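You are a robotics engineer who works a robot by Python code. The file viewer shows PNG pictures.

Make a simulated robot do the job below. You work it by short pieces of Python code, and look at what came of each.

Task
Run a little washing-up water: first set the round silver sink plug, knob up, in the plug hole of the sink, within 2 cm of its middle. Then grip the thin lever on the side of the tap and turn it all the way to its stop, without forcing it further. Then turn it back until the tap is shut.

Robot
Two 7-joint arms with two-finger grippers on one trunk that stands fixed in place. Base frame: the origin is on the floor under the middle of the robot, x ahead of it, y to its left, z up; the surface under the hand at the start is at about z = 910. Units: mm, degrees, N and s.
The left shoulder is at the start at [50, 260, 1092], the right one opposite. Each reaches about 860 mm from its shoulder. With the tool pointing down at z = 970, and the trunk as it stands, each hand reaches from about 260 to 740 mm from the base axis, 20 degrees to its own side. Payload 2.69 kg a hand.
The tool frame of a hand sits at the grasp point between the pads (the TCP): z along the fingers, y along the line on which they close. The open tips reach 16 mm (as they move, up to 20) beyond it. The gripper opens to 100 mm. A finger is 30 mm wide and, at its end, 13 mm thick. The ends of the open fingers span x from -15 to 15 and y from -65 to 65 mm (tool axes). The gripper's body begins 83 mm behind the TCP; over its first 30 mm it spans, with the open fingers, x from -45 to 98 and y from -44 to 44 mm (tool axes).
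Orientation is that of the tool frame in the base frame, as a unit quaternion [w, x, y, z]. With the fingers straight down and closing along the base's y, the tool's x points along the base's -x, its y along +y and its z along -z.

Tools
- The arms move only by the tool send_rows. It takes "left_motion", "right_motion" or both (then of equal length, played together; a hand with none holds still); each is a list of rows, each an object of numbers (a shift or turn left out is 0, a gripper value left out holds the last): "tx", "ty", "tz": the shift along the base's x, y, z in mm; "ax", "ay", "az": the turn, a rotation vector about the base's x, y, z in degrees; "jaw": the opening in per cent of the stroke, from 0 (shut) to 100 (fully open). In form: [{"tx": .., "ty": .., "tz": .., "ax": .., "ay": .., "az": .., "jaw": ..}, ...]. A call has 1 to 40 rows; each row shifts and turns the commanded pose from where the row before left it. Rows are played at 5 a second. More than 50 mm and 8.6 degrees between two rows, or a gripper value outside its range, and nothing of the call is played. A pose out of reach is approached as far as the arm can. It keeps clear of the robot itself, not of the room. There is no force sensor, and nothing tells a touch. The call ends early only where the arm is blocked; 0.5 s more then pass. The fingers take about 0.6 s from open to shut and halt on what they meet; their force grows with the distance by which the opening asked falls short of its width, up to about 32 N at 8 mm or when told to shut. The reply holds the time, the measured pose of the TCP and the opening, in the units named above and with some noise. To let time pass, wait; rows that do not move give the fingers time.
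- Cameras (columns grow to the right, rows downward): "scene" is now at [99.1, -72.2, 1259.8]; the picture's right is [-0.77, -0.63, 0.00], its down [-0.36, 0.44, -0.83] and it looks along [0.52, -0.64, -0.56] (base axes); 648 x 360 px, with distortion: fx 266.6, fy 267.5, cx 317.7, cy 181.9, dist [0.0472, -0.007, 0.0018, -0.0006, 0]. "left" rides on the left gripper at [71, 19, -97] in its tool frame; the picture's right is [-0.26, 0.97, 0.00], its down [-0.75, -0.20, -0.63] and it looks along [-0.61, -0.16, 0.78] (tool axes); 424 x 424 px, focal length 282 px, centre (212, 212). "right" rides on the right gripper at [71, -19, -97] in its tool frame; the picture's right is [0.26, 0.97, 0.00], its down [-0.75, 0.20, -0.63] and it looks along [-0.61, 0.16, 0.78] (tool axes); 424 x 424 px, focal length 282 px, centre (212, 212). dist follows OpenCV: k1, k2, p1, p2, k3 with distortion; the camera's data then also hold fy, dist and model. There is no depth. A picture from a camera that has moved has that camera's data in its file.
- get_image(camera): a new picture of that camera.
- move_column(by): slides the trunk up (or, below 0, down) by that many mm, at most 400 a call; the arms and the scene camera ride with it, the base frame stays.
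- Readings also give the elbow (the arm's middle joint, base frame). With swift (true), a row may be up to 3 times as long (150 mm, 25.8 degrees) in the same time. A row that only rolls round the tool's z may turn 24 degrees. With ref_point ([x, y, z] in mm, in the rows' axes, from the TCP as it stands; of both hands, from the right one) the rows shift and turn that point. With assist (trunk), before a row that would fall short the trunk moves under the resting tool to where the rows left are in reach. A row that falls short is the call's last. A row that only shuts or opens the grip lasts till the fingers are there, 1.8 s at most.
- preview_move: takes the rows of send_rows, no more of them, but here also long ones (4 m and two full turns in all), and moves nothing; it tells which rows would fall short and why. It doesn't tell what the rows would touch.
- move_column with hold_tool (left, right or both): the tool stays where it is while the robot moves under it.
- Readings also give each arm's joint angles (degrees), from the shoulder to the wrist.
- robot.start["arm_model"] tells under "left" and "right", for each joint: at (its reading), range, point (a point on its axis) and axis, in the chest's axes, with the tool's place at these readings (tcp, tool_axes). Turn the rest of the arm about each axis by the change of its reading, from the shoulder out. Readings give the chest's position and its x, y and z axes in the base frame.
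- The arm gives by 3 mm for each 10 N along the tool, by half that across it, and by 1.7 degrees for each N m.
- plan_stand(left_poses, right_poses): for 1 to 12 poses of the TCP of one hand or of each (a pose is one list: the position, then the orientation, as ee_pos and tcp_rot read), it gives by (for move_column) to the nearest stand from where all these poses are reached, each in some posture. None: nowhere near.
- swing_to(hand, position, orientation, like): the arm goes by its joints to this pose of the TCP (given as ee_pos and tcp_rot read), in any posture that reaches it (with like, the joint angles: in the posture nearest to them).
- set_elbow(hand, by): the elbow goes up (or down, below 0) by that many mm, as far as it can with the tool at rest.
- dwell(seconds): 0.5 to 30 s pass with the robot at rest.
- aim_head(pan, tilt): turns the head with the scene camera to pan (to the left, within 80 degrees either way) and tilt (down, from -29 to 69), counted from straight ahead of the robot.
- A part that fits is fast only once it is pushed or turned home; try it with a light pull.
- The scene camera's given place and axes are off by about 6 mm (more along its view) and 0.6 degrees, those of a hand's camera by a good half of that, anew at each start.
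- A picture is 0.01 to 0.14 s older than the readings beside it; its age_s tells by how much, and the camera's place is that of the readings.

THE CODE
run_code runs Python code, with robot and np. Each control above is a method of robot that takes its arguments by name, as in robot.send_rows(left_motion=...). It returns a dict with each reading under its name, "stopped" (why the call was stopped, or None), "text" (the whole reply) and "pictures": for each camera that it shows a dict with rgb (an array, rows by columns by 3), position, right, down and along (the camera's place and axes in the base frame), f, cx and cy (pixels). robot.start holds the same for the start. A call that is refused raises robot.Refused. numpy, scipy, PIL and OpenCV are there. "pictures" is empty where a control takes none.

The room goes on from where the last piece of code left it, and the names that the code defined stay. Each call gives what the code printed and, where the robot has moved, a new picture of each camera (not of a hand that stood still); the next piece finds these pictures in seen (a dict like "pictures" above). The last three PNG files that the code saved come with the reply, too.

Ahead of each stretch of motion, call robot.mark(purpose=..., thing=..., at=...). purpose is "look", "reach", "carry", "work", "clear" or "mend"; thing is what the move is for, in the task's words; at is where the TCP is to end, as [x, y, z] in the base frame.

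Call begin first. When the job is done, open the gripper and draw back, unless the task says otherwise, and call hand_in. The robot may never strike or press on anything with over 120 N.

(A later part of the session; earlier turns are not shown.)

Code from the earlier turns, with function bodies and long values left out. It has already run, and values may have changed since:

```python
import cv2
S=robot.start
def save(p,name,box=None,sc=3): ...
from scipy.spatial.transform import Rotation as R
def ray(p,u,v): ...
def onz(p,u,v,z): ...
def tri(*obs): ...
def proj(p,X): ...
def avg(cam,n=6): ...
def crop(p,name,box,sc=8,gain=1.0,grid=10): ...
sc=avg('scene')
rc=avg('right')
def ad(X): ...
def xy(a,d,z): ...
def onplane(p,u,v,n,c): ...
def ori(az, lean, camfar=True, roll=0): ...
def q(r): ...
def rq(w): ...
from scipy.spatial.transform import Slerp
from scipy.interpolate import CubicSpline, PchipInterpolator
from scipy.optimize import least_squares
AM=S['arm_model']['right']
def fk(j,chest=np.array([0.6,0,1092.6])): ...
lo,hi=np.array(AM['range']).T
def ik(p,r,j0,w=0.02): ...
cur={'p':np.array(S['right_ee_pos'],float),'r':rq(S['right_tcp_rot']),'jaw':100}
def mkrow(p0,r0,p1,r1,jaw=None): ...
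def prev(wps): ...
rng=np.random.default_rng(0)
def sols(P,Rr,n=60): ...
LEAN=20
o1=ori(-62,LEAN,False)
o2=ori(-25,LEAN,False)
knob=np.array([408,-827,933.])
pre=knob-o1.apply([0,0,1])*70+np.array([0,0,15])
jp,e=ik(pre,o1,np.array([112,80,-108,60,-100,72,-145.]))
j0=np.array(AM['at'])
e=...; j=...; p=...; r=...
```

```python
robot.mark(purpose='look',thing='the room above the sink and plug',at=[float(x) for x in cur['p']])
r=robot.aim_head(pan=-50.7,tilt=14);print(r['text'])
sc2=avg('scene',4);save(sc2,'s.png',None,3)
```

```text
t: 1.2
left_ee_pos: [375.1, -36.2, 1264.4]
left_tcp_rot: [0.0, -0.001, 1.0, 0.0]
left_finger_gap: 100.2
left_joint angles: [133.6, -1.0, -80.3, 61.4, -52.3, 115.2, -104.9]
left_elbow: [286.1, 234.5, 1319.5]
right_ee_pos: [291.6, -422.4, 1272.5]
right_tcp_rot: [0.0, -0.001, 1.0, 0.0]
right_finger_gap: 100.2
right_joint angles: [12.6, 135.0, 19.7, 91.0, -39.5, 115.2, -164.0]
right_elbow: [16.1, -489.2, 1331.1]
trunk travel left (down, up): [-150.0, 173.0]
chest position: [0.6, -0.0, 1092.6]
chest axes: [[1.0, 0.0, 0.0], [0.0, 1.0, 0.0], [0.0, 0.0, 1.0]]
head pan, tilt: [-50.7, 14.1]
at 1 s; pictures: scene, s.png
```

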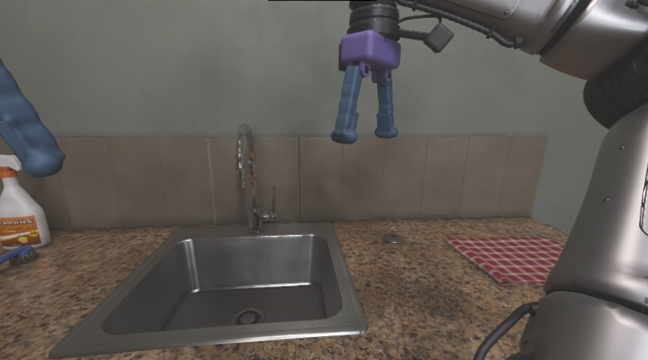

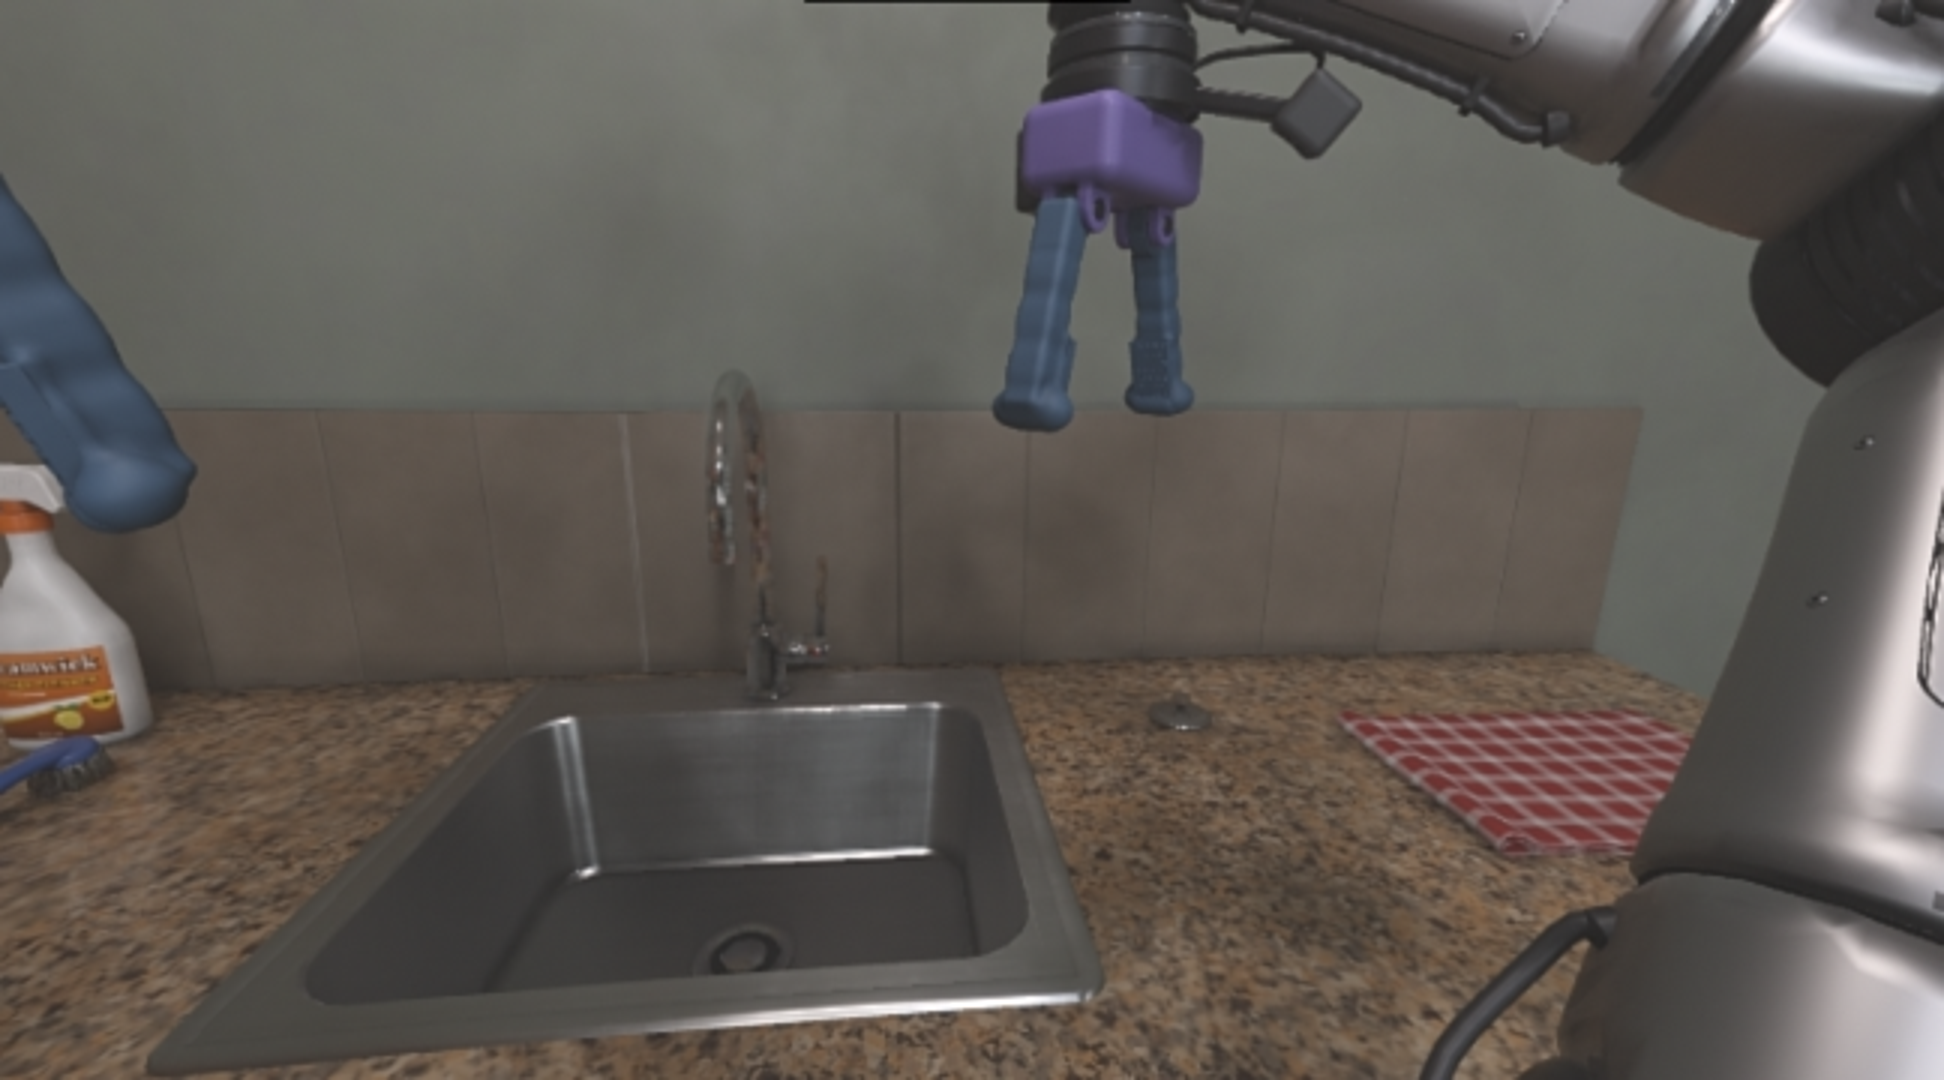

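```python
robot.mark(purpose='reach',thing='round silver sink plug',at=[float(x) for x in knob])
r=robot.swing_to(hand='right',position=[float(x) for x in pre],orientation=q(o1),like=[float(x) for x in jp]);print(r['text'])
cur['p']=pre.copy();cur['r']=o1
h1=avg('right',4);s3=avg('scene',4)
print(proj(h1,knob),{k:v for k,v in h1.items() if k!='rgb'})
save(h1,'h.png',None,3)
```

```text
t: 5.6
left_ee_pos: [376.4, -36.6, 1264.5]
left_tcp_rot: [0.0, -0.001, 1.0, 0.0]
left_finger_gap: 100.2
left_joint angles: [133.1, -0.4, -80.5, 63.1, -52.4, 114.3, -104.2]
left_elbow: [287.4, 239.6, 1329.5]
right_ee_pos: [397.5, -806.7, 1015.2]
right_tcp_rot: [0.151, 0.505, 0.845, -0.087]
right_finger_gap: 100.2
right_joint angles: [104.8, 84.3, -84.9, 58.4, -110.4, 90.7, -147.3]
right_elbow: [100.7, -585.7, 1112.5]
trunk travel left (down, up): [-158.0, 165.0]
chest position: [1.0, 0.9, 1099.4]
chest axes: [[1.0, 0.0, -0.0005], [0.0, 1.0, 0.0004], [0.0005, -0.0004, 1.0]]
head pan, tilt: [-50.7, 14.1]
[213.5 116.4] {'position': array([ 333.6, -728.2, 1080.8]), 'right': array([ 0.7,  0.7, -0.1]), 'down': array([ 0.4, -0.3,  0.8]), 'along': array([ 0.5, -0.7, -0.5]), 'f': 282.0, 'cx': 212.0, 'cy': 212.0, 'age_s': 0.035}
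at 6 s; pictures: scene, right, h.png
```

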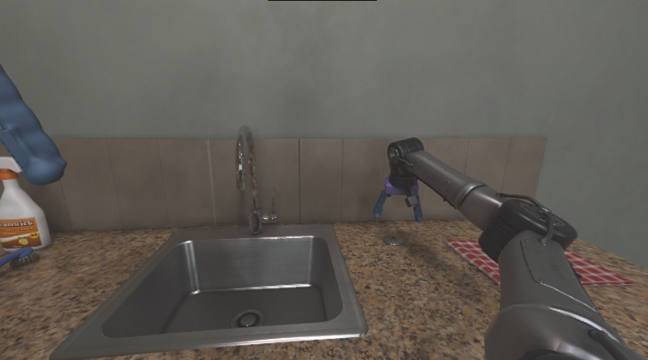

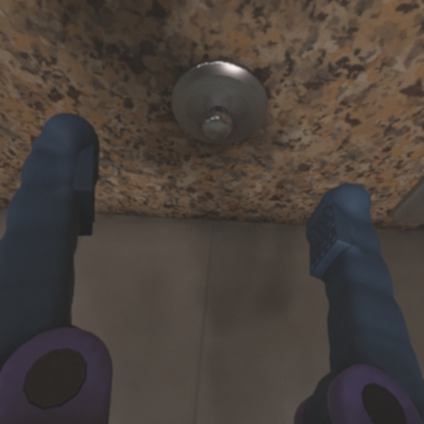

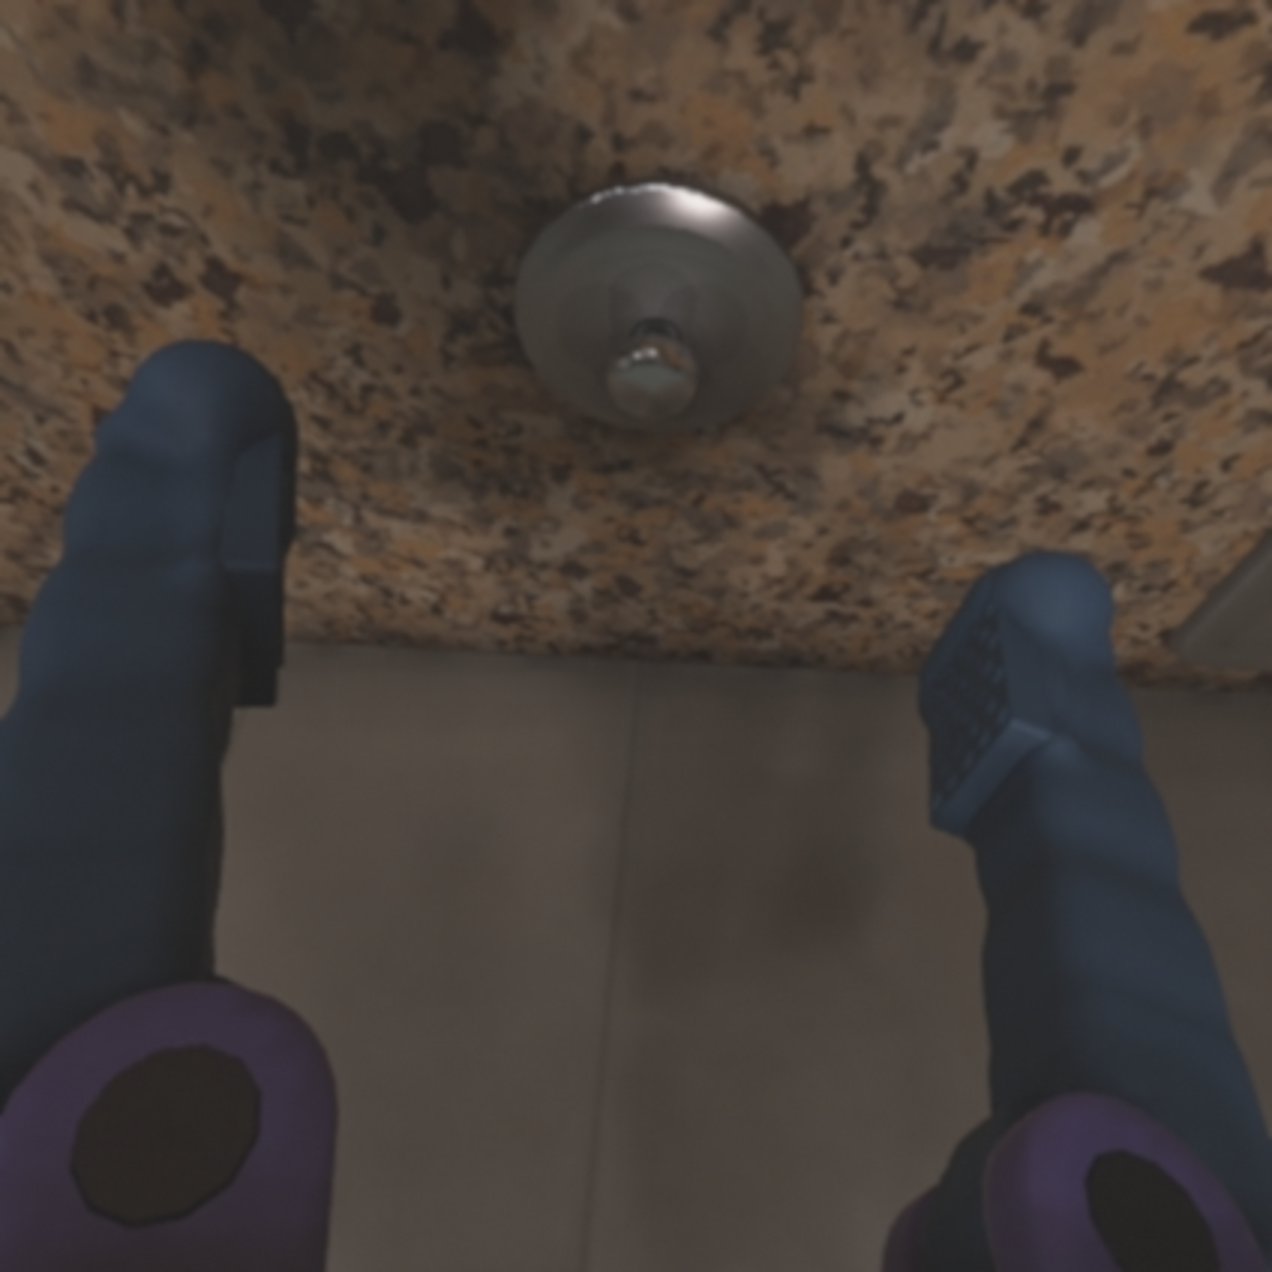

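```python
crop(h1,'a.png',(160,50,280,160),8,1.8)
X,e=tri((sc,395,127.3),(h1,217,125.3));print('knob',X,e, 'dia',30*((X-h1['position'])@h1['along'])/282*0.96)
rim=[(171.5,100),(180,77),(198,65),(219,60.5),(243,67),(260,82),(267.5,101),(261,123),(244,139),(220,144),(196,139),(179,123)]
def circ(P):
    P=np.array(P);A=np.c_[2*P[:,:2],np.ones(len(P))];s=np.linalg.lstsq(A,(P[:,:2]**2).sum(1),rcond=None)[0]
    r=np.sqrt(s[2]+s[0]**2+s[1]**2);return s[:2],r,np.std(np.linalg.norm(P[:,:2]-s[:2],axis=1))
for z in (910,913,916,919):
    c,r_,sd=circ([onz(h1,u,v,z) for u,v in rim]);
    n=np.r_[c-h1['position'][:2],0];n/=np.linalg.norm(n)
    print(z,c,r_,sd,'knob',onplane(h1,217,125.3,n,n[:2]@c),'scene',onz(sc,394.3,132.7,z))
```

```text
knob [ 412.6 -831.8  931.3] [2.6, 2.6] dia 19.31031896061394
910 [ 417.4 -834.5] 34.9122925795003 0.5357046668964477 knob [ 417.5 -834.4  927.6] scene [ 411.8 -838.2  910. ]
913 [ 415.9 -832.7] 34.29907900960888 0.5262953343397115 knob [ 416.  -832.6  930.3] scene [ 409.2 -831.7  913. ]
916 [ 414.5 -830.8] 33.68586543970011 0.5168860017829839 knob [ 414.5 -830.7  933. ] scene [ 406.5 -825.1  916. ]
919 [ 413.  -828.9] 33.07265186978886 0.5074766692262341 knob [ 413.1 -828.8  935.7] scene [ 403.8 -818.5  919. ]
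at 6 s; pictures: a.png
```

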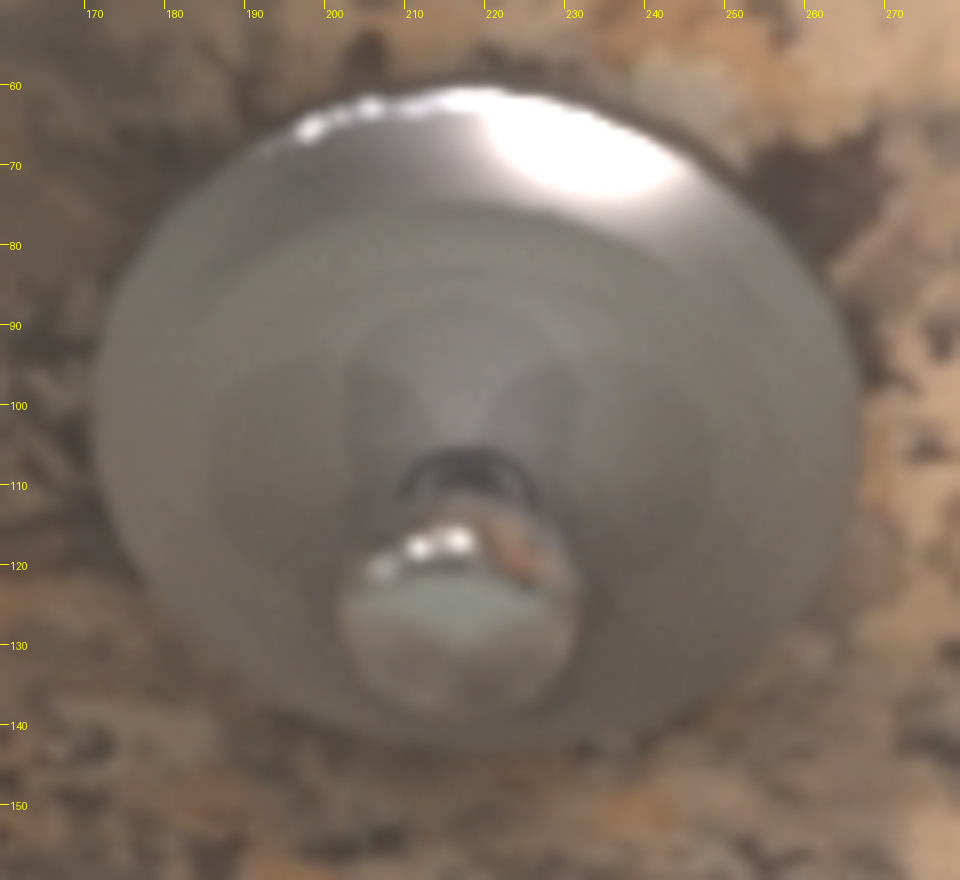

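```python
tc=dict(position=np.array([71,-19,-97.]),right=np.array([.2588,.9659,0]),down=np.array([-.7506,.2011,-.6293]),along=np.array([-.6078,.1629,.7772]),f=282,cx=212,cy=212)
Rm=rq(r['right_tcp_rot']).as_matrix();Pm=np.array(r['right_ee_pos'])
print(Rm.T@(h1['position']-Pm),Rm.T@h1['along']*100)
tm={k:(v*np.array([1,-1,1]) if isinstance(v,np.ndarray) else v) for k,v in tc.items()}
for n,a,b in (('near rear',(1012,722),(280,570)),('far rear',(932,822),(277,705)),('near front',(1000,605),(283,430)),('ball',(1055,605),(212,415))):
    print(n,tri((tc,a[0]/3,a[1]/3),(tm,b[0]/3,b[1]/3)))
crop(h1,'a.png',(290,170,400,300),8,2.5)
crop(h1,'b.png',(10,100,120,250),7,2.5)
crop(sc2,'c.png',(320,50,410,155),9,1.5)
print(proj(sc2,[291.6,-422.4-50,1272.5]),proj(sc2,[291.6,-422.4+50,1272.5]),proj(sc2,[291.6,-422.4-50,1256.5]))
```

```text
[ 70.8 -18.6 -95.8] [-60.7  16.   77.8]
near rear (array([ 15.4,  40.9, -27.3]), [0.0, 0.0])
far rear (array([ -4.7,  41.4, -26.2]), [0.1, 0.1])
near front (array([16. , 48.6, -2.1]), [0.5, 0.5])
ball (array([16.6, 56.8, -1.5]), [0.4, 0.4])
[384.5 128.6] [349.7 131.8] [383.8 139. ]
at 6 s; pictures: a.png, b.png, c.png
```

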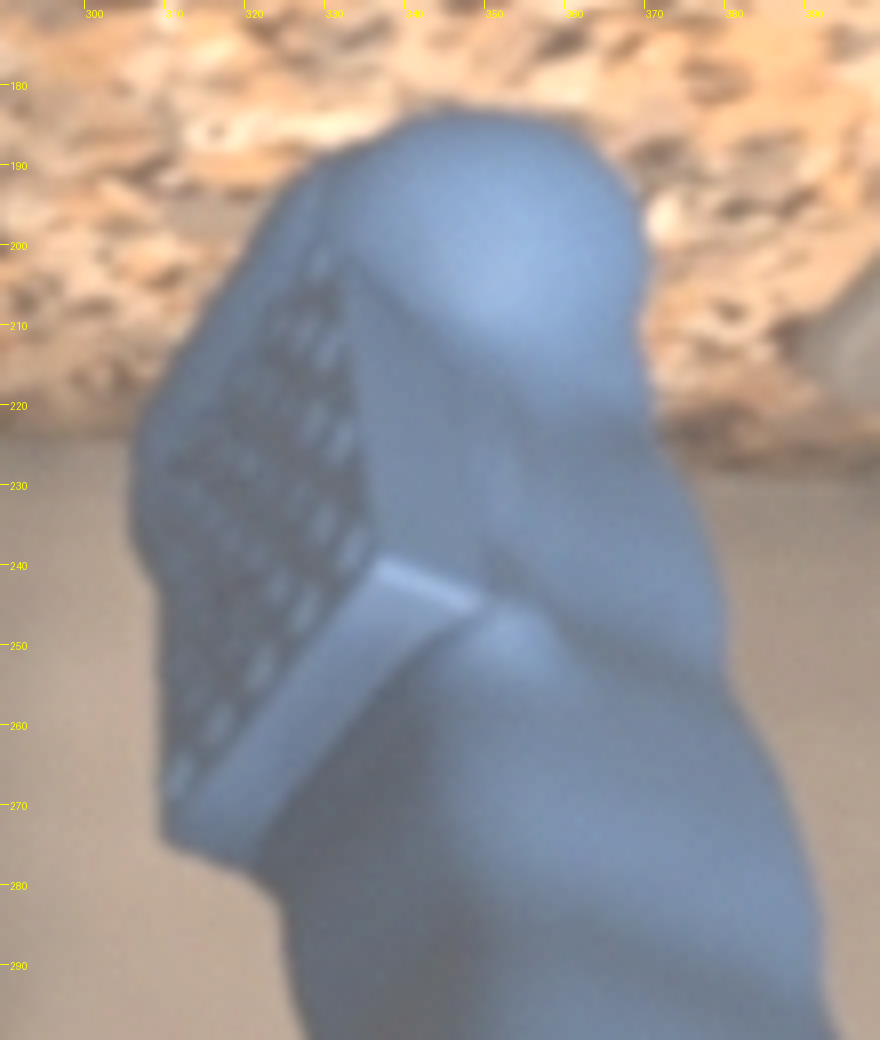

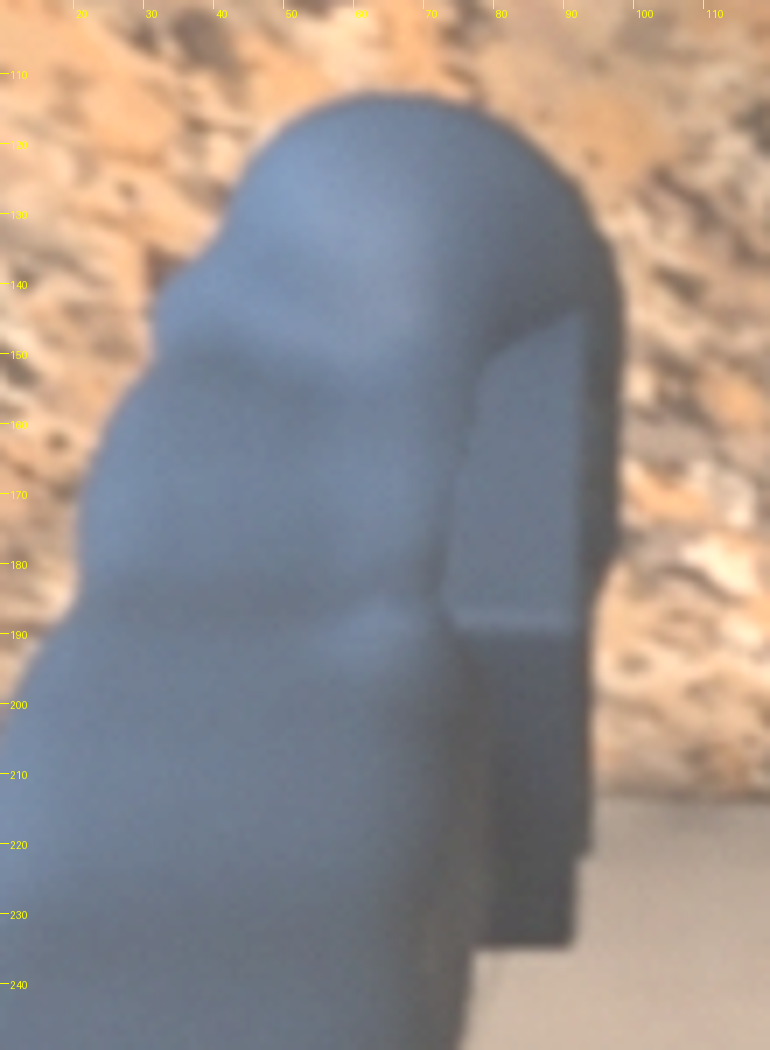

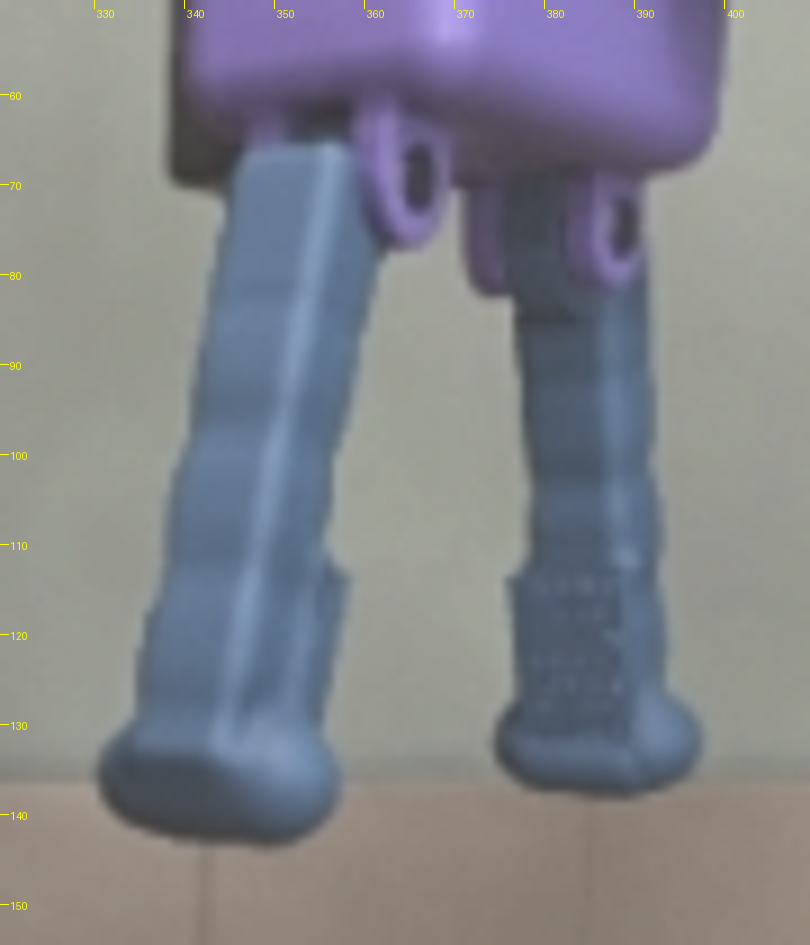

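```python
def camfix(c,x,Rt=np.eye(3)):
    Q=Rt@R.from_rotvec(np.radians(x[3:6])).as_matrix()@Rt.T
    d=dict(c);d['position']=np.array(c['position'])+Rt@x[:3]
    for k in('right','down','along'): d[k]=Q@np.array(c[k])
    return d
def res(x):
    c=camfix(tc,x);w,y1,z1,bx,by,bz,kx,ky,kz=x[6:]
    o=[]
    for X,uv,s in (([w,y1,z1],(336.5,240),.7),([-w,y1,z1],(310,273.5),.7),([w,-y1,z1],(91.5,189),.7),([-w,-y1,z1],(91.5,235),.7),([bx,by,bz],(350.5,203.5),1.5),([bx,-by,bz],(66,139),1.5),([kx,ky,kz],(384,408),3),([kx,-ky,kz],(55.5,378),3)):
        o+=list((proj(c,X)-uv)/s)
    o+=[(bx-8.2)/1,(by-57.5)/1,(bz-8.5)/1.5]
    o+=[x[:3]@tc['right']/2.5,x[:3]@tc['down']/2.5,x[:3]@tc['along']/5]+list(x[3:6]/.3)
    return o
s=least_squares(res,np.r_[np.zeros(6),10,41,-20,8,57,8,15,20,-75]);print(np.round(s.x,2).tolist(),np.round(s.fun,1))
CX=s.x[:6]
def fixh(p):
    Mt=np.c_[tc['right'],tc['down'],tc['along']];Mb=np.c_[p['right'],p['down'],p['along']]
    return camfix(p,CX,Mb@np.linalg.inv(Mt))
h1f=fixh(h1)
print(tri((sc,395,127.3),(h1f,217,125.3)))
for z in (910,913,916,919):
    c,r_,sd=circ([onz(h1f,u,v,z) for u,v in rim]);
    n=np.r_[c-h1f['position'][:2],0];n/=np.linalg.norm(n)
    print(z,c,r_,sd,'knob',onplane(h1f,217,125.3,n,n[:2]@c))
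rcf=fixh(rc)
print('hole',tri((sc2,745/3,954/3),(rcf,168.7,182.3)))
print('corner fr',tri((sc,1090/3,632/3),(rcf,582/3,118/3)))
```

```text
[-6.29, 0.59, 8.05, -0.08, -0.04, 0.06, 9.61, 40.65, -19.68, 8.55, 58.27, 7.74, 11.99, 29.73, -70.86] [-0.1 -0.7  0.2  0.7 -0.1  0.4  0.1 -0.4 -0.5  0.3  0.2 -0.2 -0.   0.4
  0.  -0.3  0.3  0.8 -0.5 -0.4 -0.1  2.  -0.3 -0.1  0.2]
(array([ 415.2, -837. ,  929.2]), [3.0, 3.0])
910 [ 419.7 -838.6] 33.85647407464216 0.5242604971131504 knob [ 419.7 -838.5  927. ]
913 [ 418.2 -836.7] 33.242356950927764 0.5147510204957765 knob [ 418.3 -836.7  929.7]
916 [ 416.7 -834.9] 32.62823982722329 0.5052415438783882 knob [ 416.8 -834.8  932.4]
919 [ 415.2 -833. ] 32.01412270349478 0.49573206726099645 knob [ 415.3 -832.9  935.1]
hole (array([ 643.5, -444.1,  752.1]), [4.2, 4.2])
corner fr (array([ 290.5, -449.8,  908.8]), [1.0, 1.0])
at 6 s; pictures: none, as the robot has not moved
```

```python
def ease(n):
    # trapezoid speed profile, n rows
    w=np.ones(n);k=min(2,(n-1)//2)
    for i in range(k): w[i]=w[-1-i]=(i+1)/(k+1)
    return np.cumsum(w)/w.sum()
def path(wps,n,jaw=None,jawspan=(0,1)):
    P=np.array([cur['p']]+[np.array(w[0],float) for w in wps]);Rs=R.concatenate([cur['r']]+[w[1] for w in wps])
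    seg=np.maximum(np.linalg.norm(np.diff(P,axis=0),axis=1),np.degrees((Rs[1:]*Rs[:-1].inv()).magnitude())*5)+1e-6
    t=np.r_[0,np.cumsum(seg)]/seg.sum();t[-1]=1
    f=PchipInterpolator(t,P);sl=Slerp(t,Rs);out=[]
    for s in np.clip(ease(n),0,1):
        j=None if jaw is None else cur['jaw']+(jaw-cur['jaw'])*np.clip((s-jawspan[0])/(jawspan[1]-jawspan[0]),0,1)
        out.append((f(s),sl(s),j))
    return out
def torows(ps):
    rows=[];p,r_=cur['p'],cur['r']
    for P,Rr,j in ps: rows.append(mkrow(p,r_,np.array(P,float),Rr,j));p,r_=np.array(P,float),Rr
    return rows
def show(r):
    for k in ('t','stopped','right_ee_pos','right_tcp_rot','right_finger_gap','right_joint angles','right_elbow','chest position'): print(k,r.get(k))
    print('err',np.array(r['right_ee_pos'])-cur['p'],'ad',ad(r['right_ee_pos']),'rot err',np.degrees((rq(r['right_tcp_rot'])*cur['r'].inv()).as_rotvec()))
    if r['stopped']: print(r['text'])
def go(ps):
    global last
    rows=torows(ps);last=robot.send_rows(right_motion=rows)
    cur['p'],cur['r']=np.array(ps[-1][0],float),ps[-1][1]
    if ps[-1][2] is not None: cur['jaw']=ps[-1][2]
    show(last);return last
knob=np.array([417.5,-835.5,930.5])
G=knob+[0,0,9.5]
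go(path([(G+[0,0,24]-o1.apply([0,0,1])*6,o1)],4,jaw=45))
h2=avg('right',4);s4=avg('scene',4);h2f=fixh(h2)
print(proj(h2f,knob))
save(h2,'h.png',None,3);crop(s4,'b.png',(370,195,425,255),14,1.6)
```

```text
t 6.8
stopped None
right_ee_pos [417.4, -834.2, 968.3]
right_tcp_rot [0.148, 0.508, 0.844, -0.088]
right_finger_gap 45.2
right_joint angles [98.6, 78.5, -85.4, 45.0, -107.2, 82.8, -152.3]
right_elbow [135.1, -580.2, 1106.0]
chest position [0.3, -0.4, 1092.9]
err [ 0.9 -0.5 -1.3] ad [-294.7  885.   968.3] rot err [ 0.2 -0.  -0.1]
[221.  136.9]
at 7 s; pictures: scene, right, h.png, b.png
```

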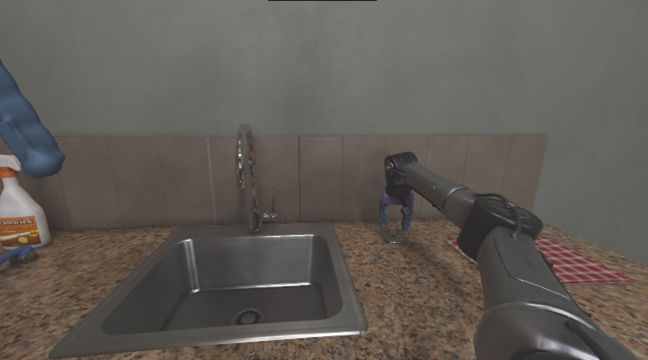

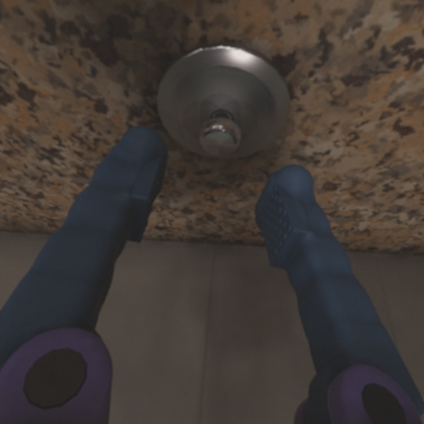

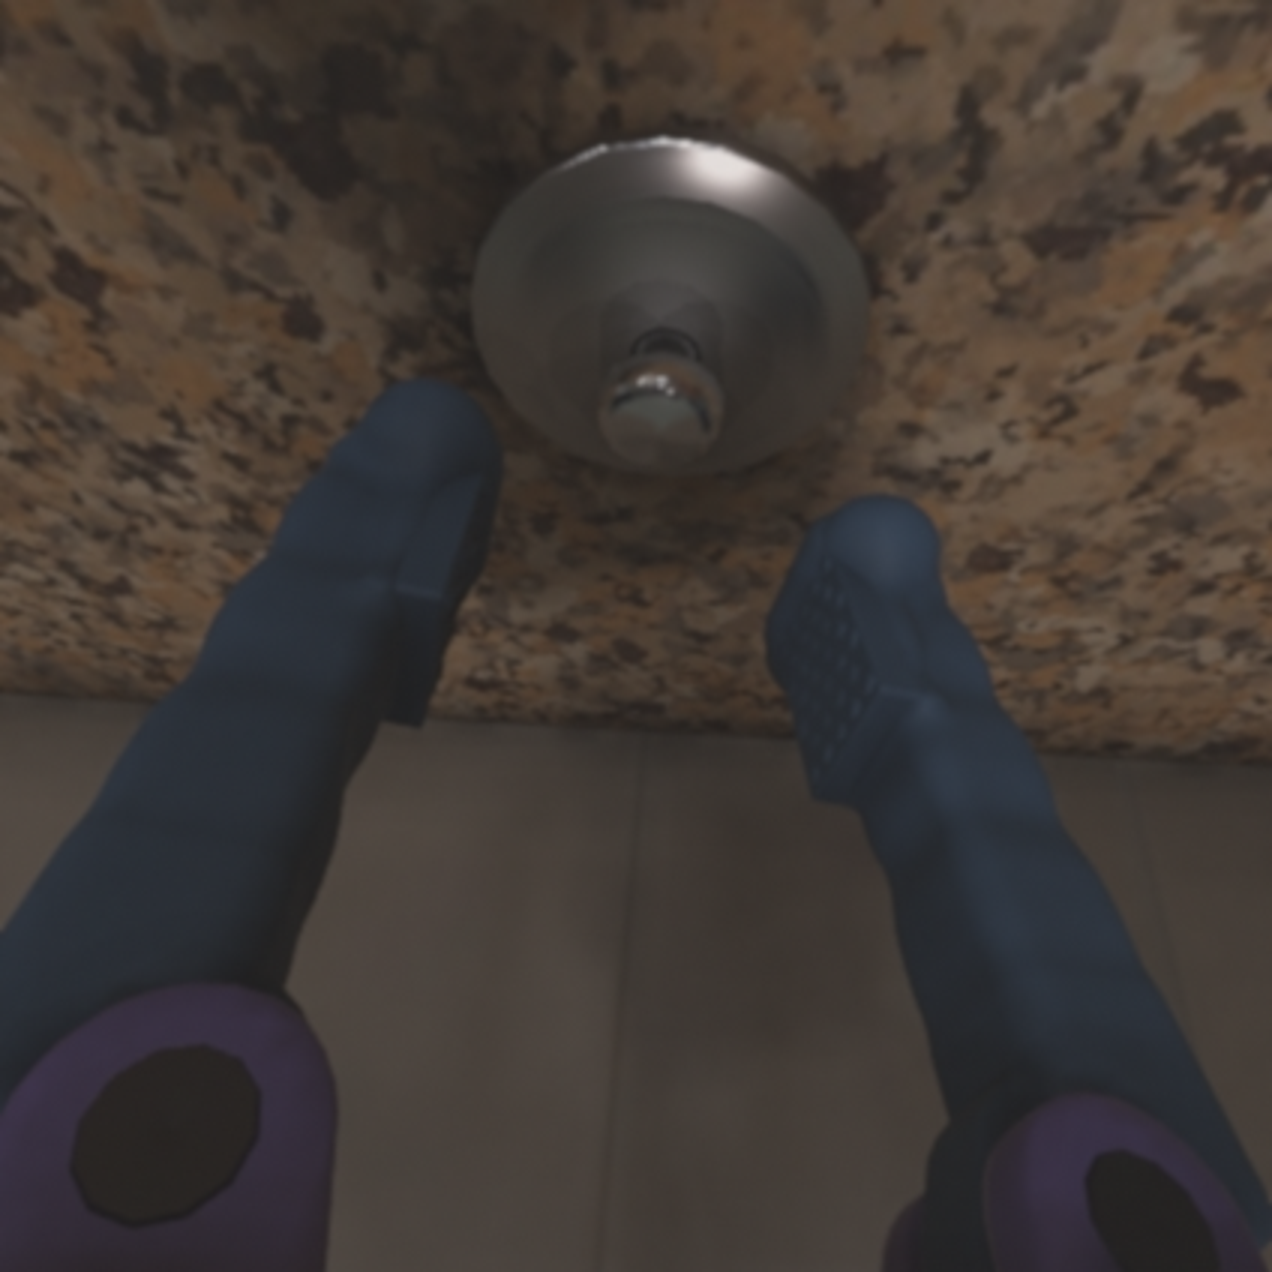

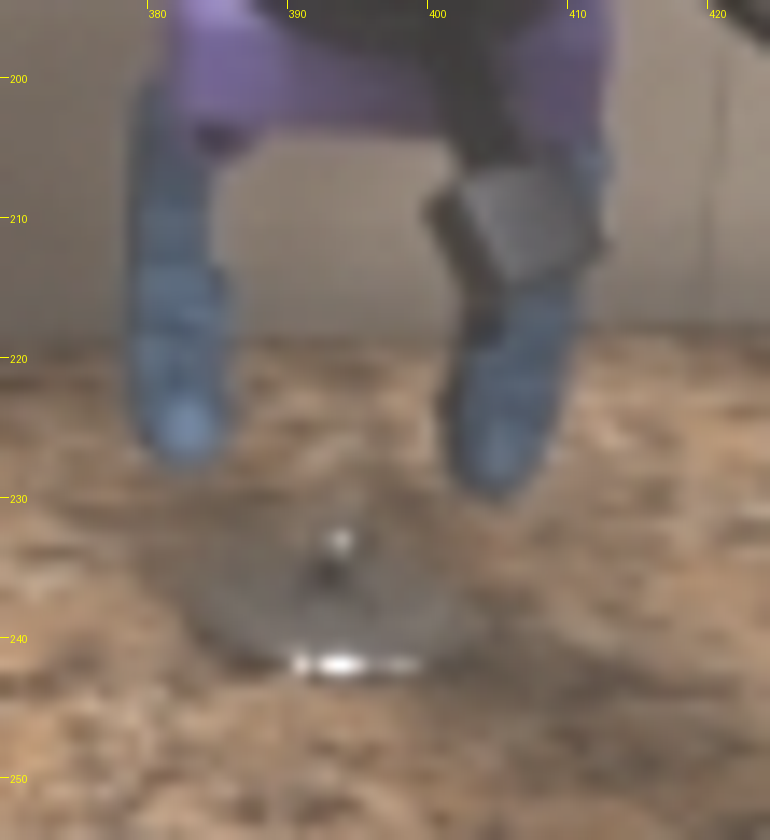

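```python
rim2=[(157.3,100),(168,72),(193,52),(222,45.5),(252,53),(278,73),(290,101),(281,132),(256,153),(222,159),(190,152),(166,131)]
for z in (910,913,916,919):
    c,r_,sd=circ([onz(h2f,u,v,z) for u,v in rim2]);c1,r1,_=circ([onz(h1f,u,v,z) for u,v in rim])
    n=np.r_[c-h2f['position'][:2],0];n/=np.linalg.norm(n)
    print(z,c,round(r_,2),c1,round(r1,2),'knob',onplane(h2f,220.3,137,n,n[:2]@c))
# counter texture triangulation
sift=cv2.SIFT_create(contrastThreshold=0.01)
def match(p1,p2,ratio=.75):
    g=[cv2.resize(cv2.cvtColor(p['rgb'],cv2.COLOR_RGB2GRAY),None,fx=2,fy=2,interpolation=cv2.INTER_CUBIC) for p in(p1,p2)]
    (k1,d1),(k2,d2)=[sift.detectAndCompute(x,None) for x in g]
    return [((np.array(k1[m.queryIdx].pt)-.5)/2,(np.array(k2[m.trainIdx].pt)-.5)/2) for m,n in cv2.BFMatcher().knnMatch(d1,d2,k=2) if m.distance<ratio*n.distance]
zs=[]
for a,b in match(h1f,h2f):
    if a[1]<170 and np.linalg.norm(a-b)>12:
        X,e=tri((h1f,*a),(h2f,*b))
        if e[0]<1: zs.append(X[2])
print(len(zs),np.percentile(zs,[25,50,75]))
P=np.array(last['right_ee_pos'])
print(proj(s4,knob),[proj(s4,P+o1.apply([8.2,y,12.5])) for y in(-29,29)])
```

```text
910 [ 419.3 -838.7] 34.31 [ 419.7 -838.6] 33.86 knob [ 419.5 -838.6  926.8]
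913 [ 417.8 -836.8] 33.46 [ 418.2 -836.7] 33.24 knob [ 418.  -836.7  929.4]
916 [ 416.3 -834.9] 32.61 [ 416.7 -834.9] 32.63 knob [ 416.4 -834.8  932. ]
919 [ 414.7 -833. ] 31.76 [ 415.2 -833. ] 32.01 knob [ 414.9 -832.9  934.5]
369 [906.3 908.8 913.7]
[392.3 232.8] [array([402.4, 227.3]), array([383.2, 225.7])]
at 7 s; pictures: none, as the robot has not moved
```

```python
knob=np.array([417,-835.5,931.2]);G=knob+[-0.5,0.3,10.3]
ps=path([(G,o1)],4,jaw=34)
ps+=[(G,o1,34),(G,o1,0)]
go(ps)
h3=avg('right',3);save(h3,'h.png',None,3)
```

```text
t 8.6
stopped None
right_ee_pos [416.1, -836.4, 941.2]
right_tcp_rot [0.148, 0.509, 0.843, -0.09]
right_finger_gap 20.4
right_joint angles [94.5, 79.3, -86.2, 45.8, -104.6, 79.0, -151.3]
right_elbow [130.0, -578.5, 1096.3]
chest position [0.2, -0.4, 1092.9]
err [-0.4 -1.2 -0.3] ad [-297.2  885.7  941.2] rot err [ 0.   0.1 -0.3]
at 9 s; pictures: scene, right, h.png
```

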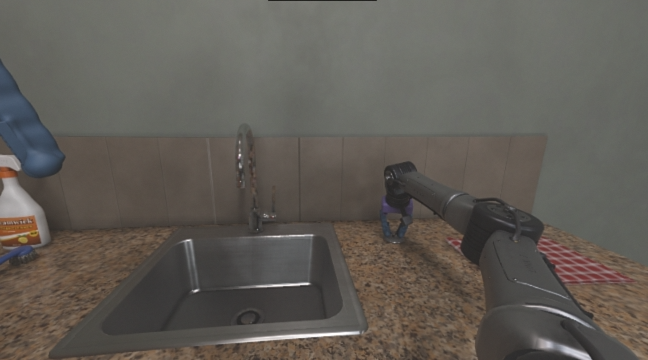

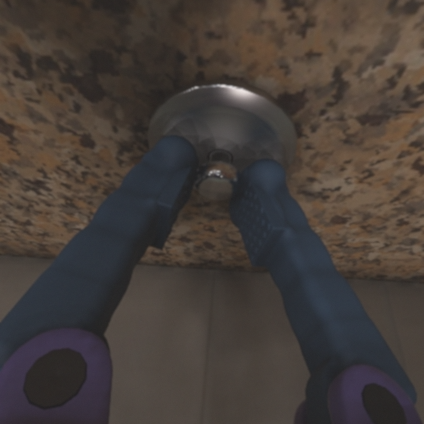

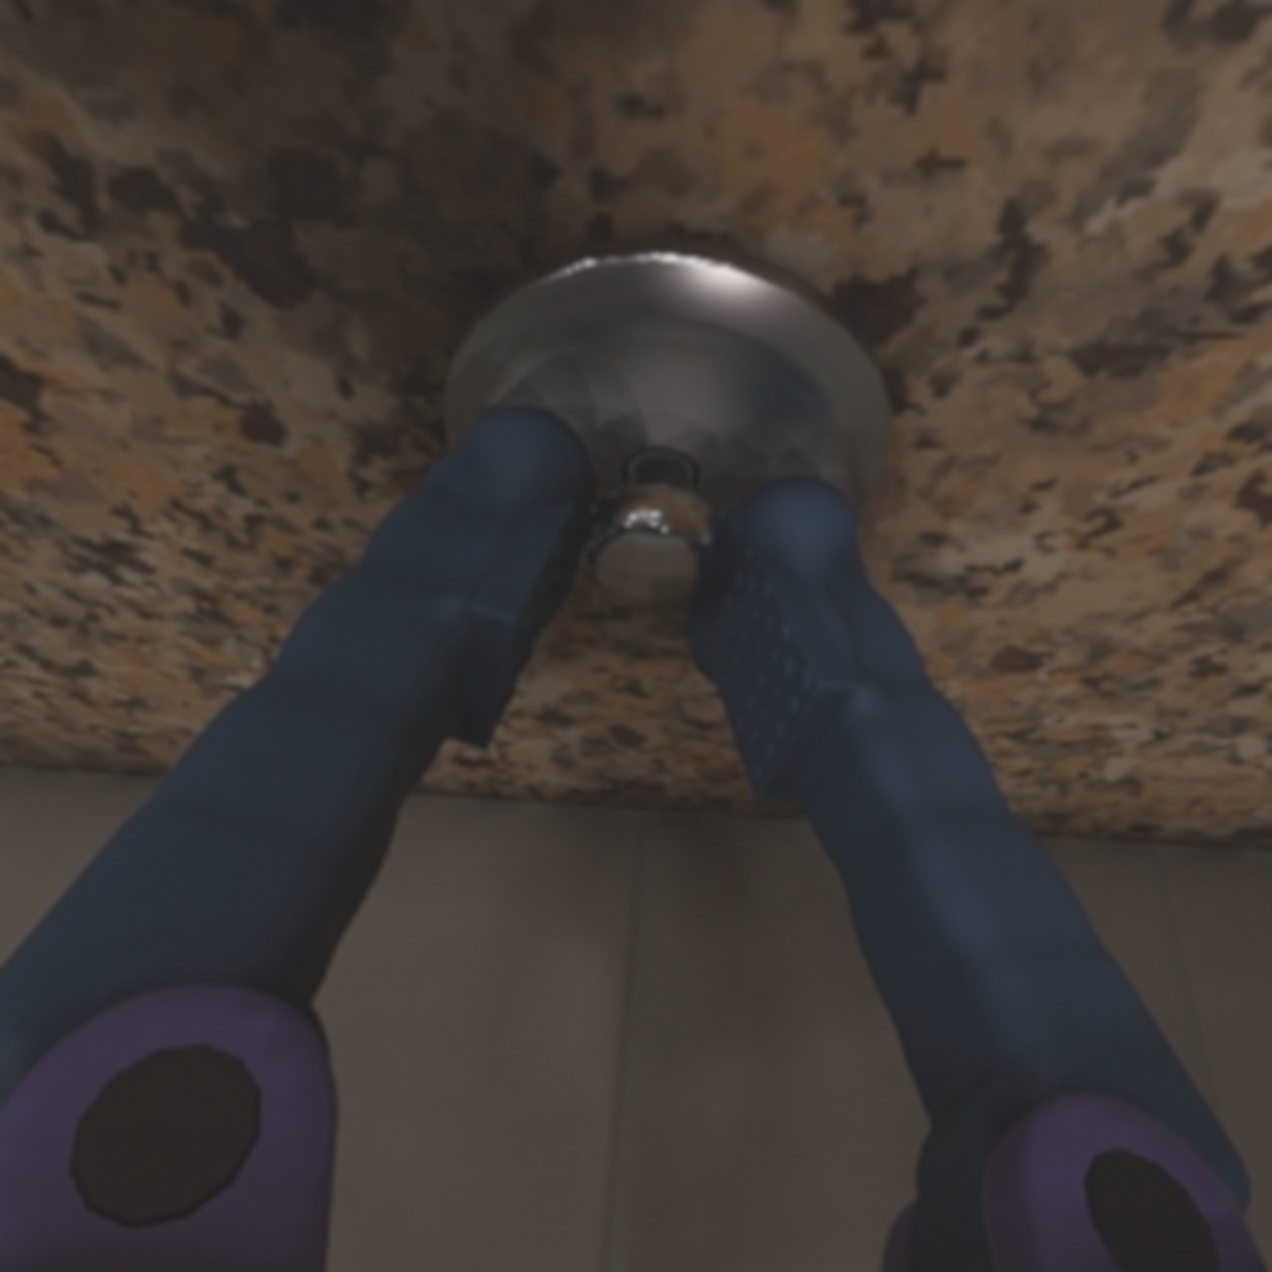

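```python
hole=np.array([643,-444.5,752.]);ha=ad(hole);print(ha)
print('rim',[ad(onz(sc2,u/3,v/3,915)) for u,v in((1025,900),(900,962),(985,730),(400,1000))])
o2=ori(-27,LEAN,False)
W=[(xy(-287,875,985),ori(-61,LEAN,False)),(xy(-110,795,992),ori(-45,LEAN,False)),(xy(55,760,925),ori(-31,LEAN,False)),(xy(ha[0]-18,ha[1]-8,846),o2)]
ps=path(W,19)
rows=torows(ps);print(max(np.linalg.norm([r_['tx'],r_['ty'],r_['tz']]) for r_ in rows))
t=robot.preview_move(right_motion=rows)['text'];print(t)
if 'fall short' not in t:
    robot.mark(purpose='carry',thing='round silver sink plug to the plug hole',at=[643,-444.5,783])
    go(ps)
    h4=avg('right',4);s5=avg('scene',4);save(h4,'h.png',None,3);save(s5,'s.png',(150,100,450,360),4)
```

```text
[140.4 769.  752. ]
rim [array([-80.7, 609.6, 915. ]), array([  8.6, 560.9, 915. ]), array([-87.8, 863.3, 915. ]), array([303.3, 567.1, 915. ])]
37.19113721549896
every row is in reach
t 12.9
stopped None
right_ee_pos [627.1, -451.5, 845.6]
right_tcp_rot [0.166, 0.229, 0.958, -0.041]
right_finger_gap 20.4
right_joint angles [84.0, 53.7, -90.6, 74.5, -107.5, 71.0, -128.8]
right_elbow [259.9, -515.1, 1073.3]
chest position [-0.6, -0.5, 1095.7]
err [ 2.5  0.1 -0.4] ad [124.2 762.7 845.6] rot err [0.  0.3 0.1]
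at 13 s; pictures: scene, right, h.png, s.png
```

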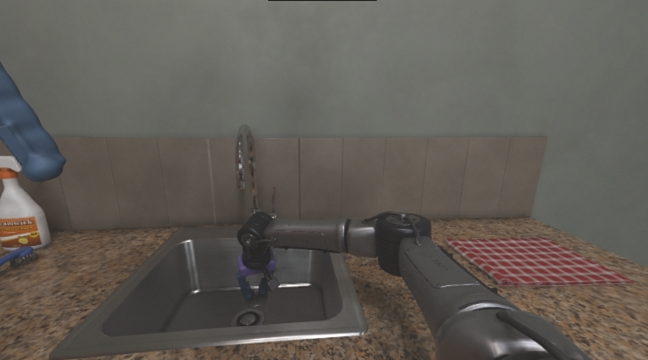

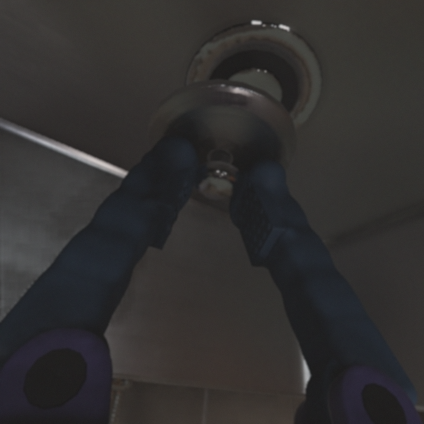

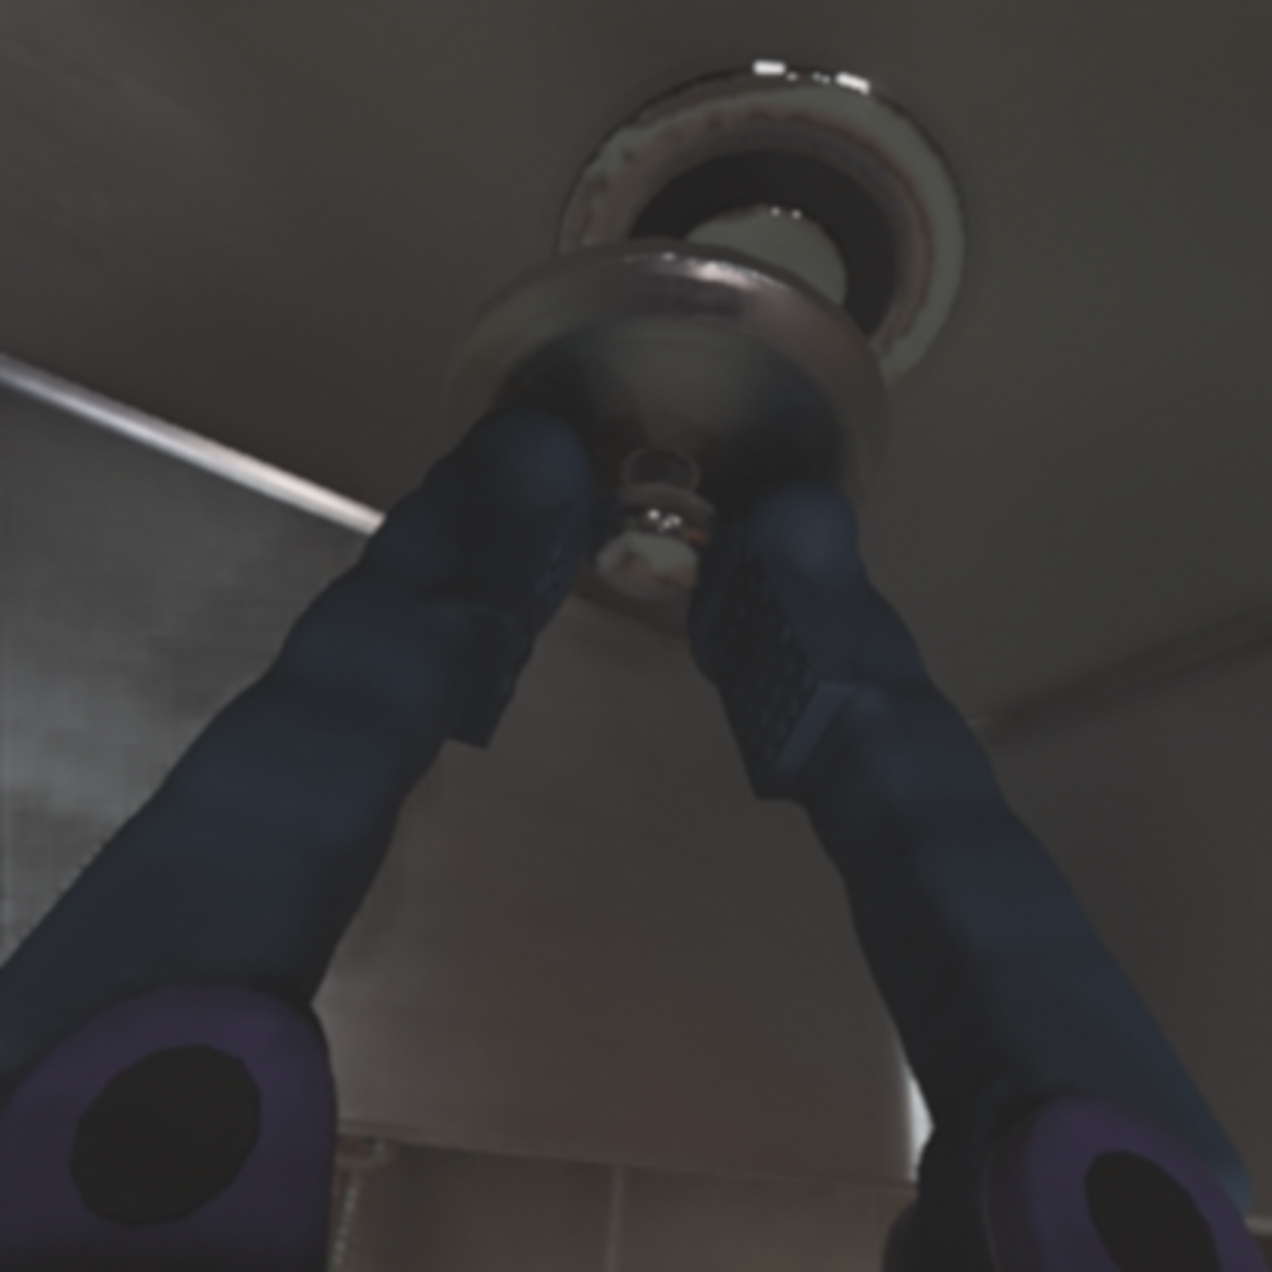

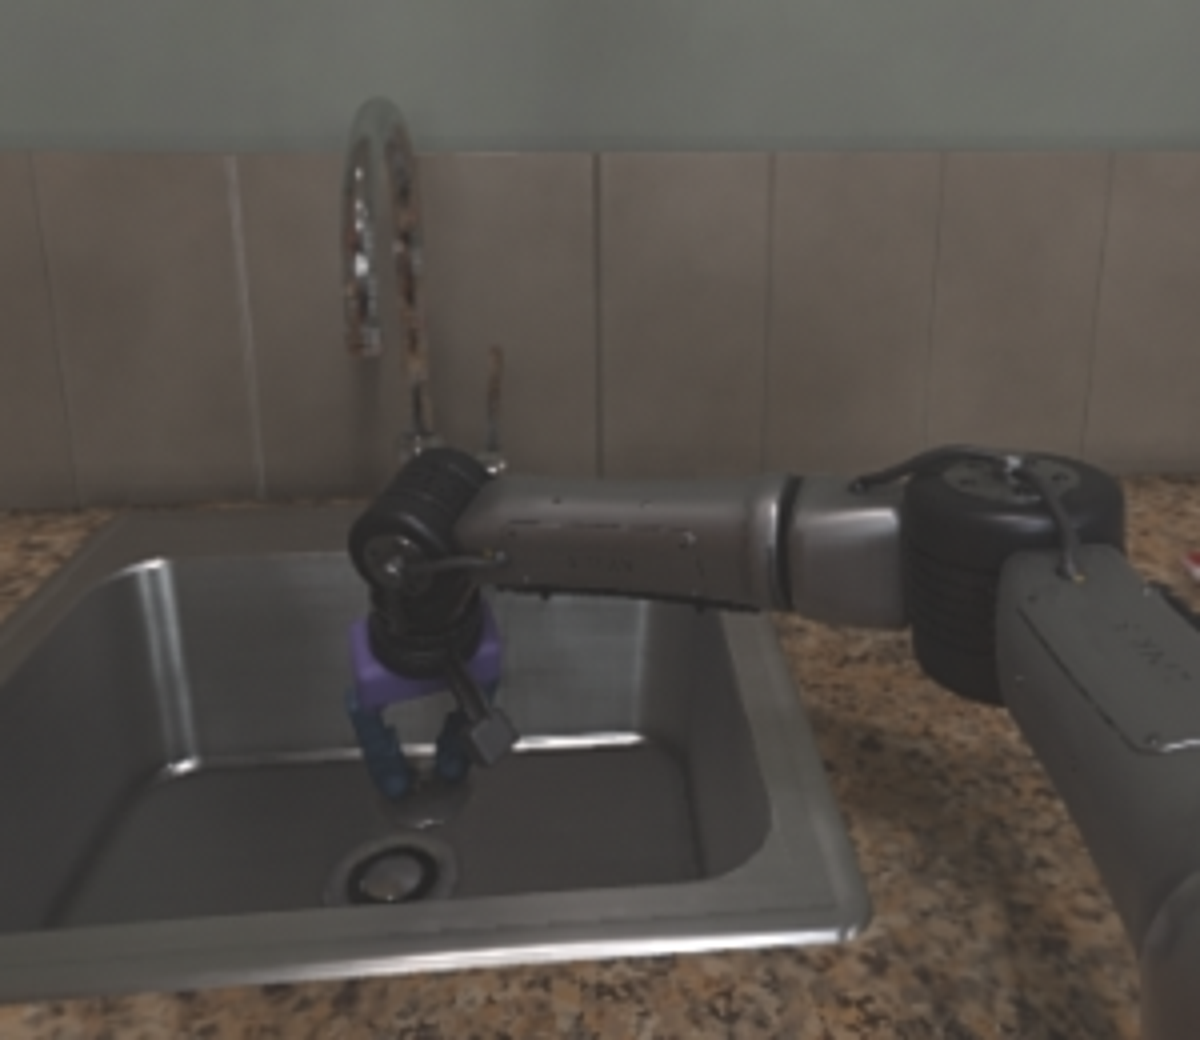

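```python
h4f=fixh(h4)
crop(h4,'a.png',(170,10,340,140),6,2.5)
crop(rc,'b.png',(145,160,195,205),18,2.2)
crop(sc2,'c.png',(225,300,272,332),20,2.2)
```

```text
at 13 s; pictures: a.png, b.png, c.png
```

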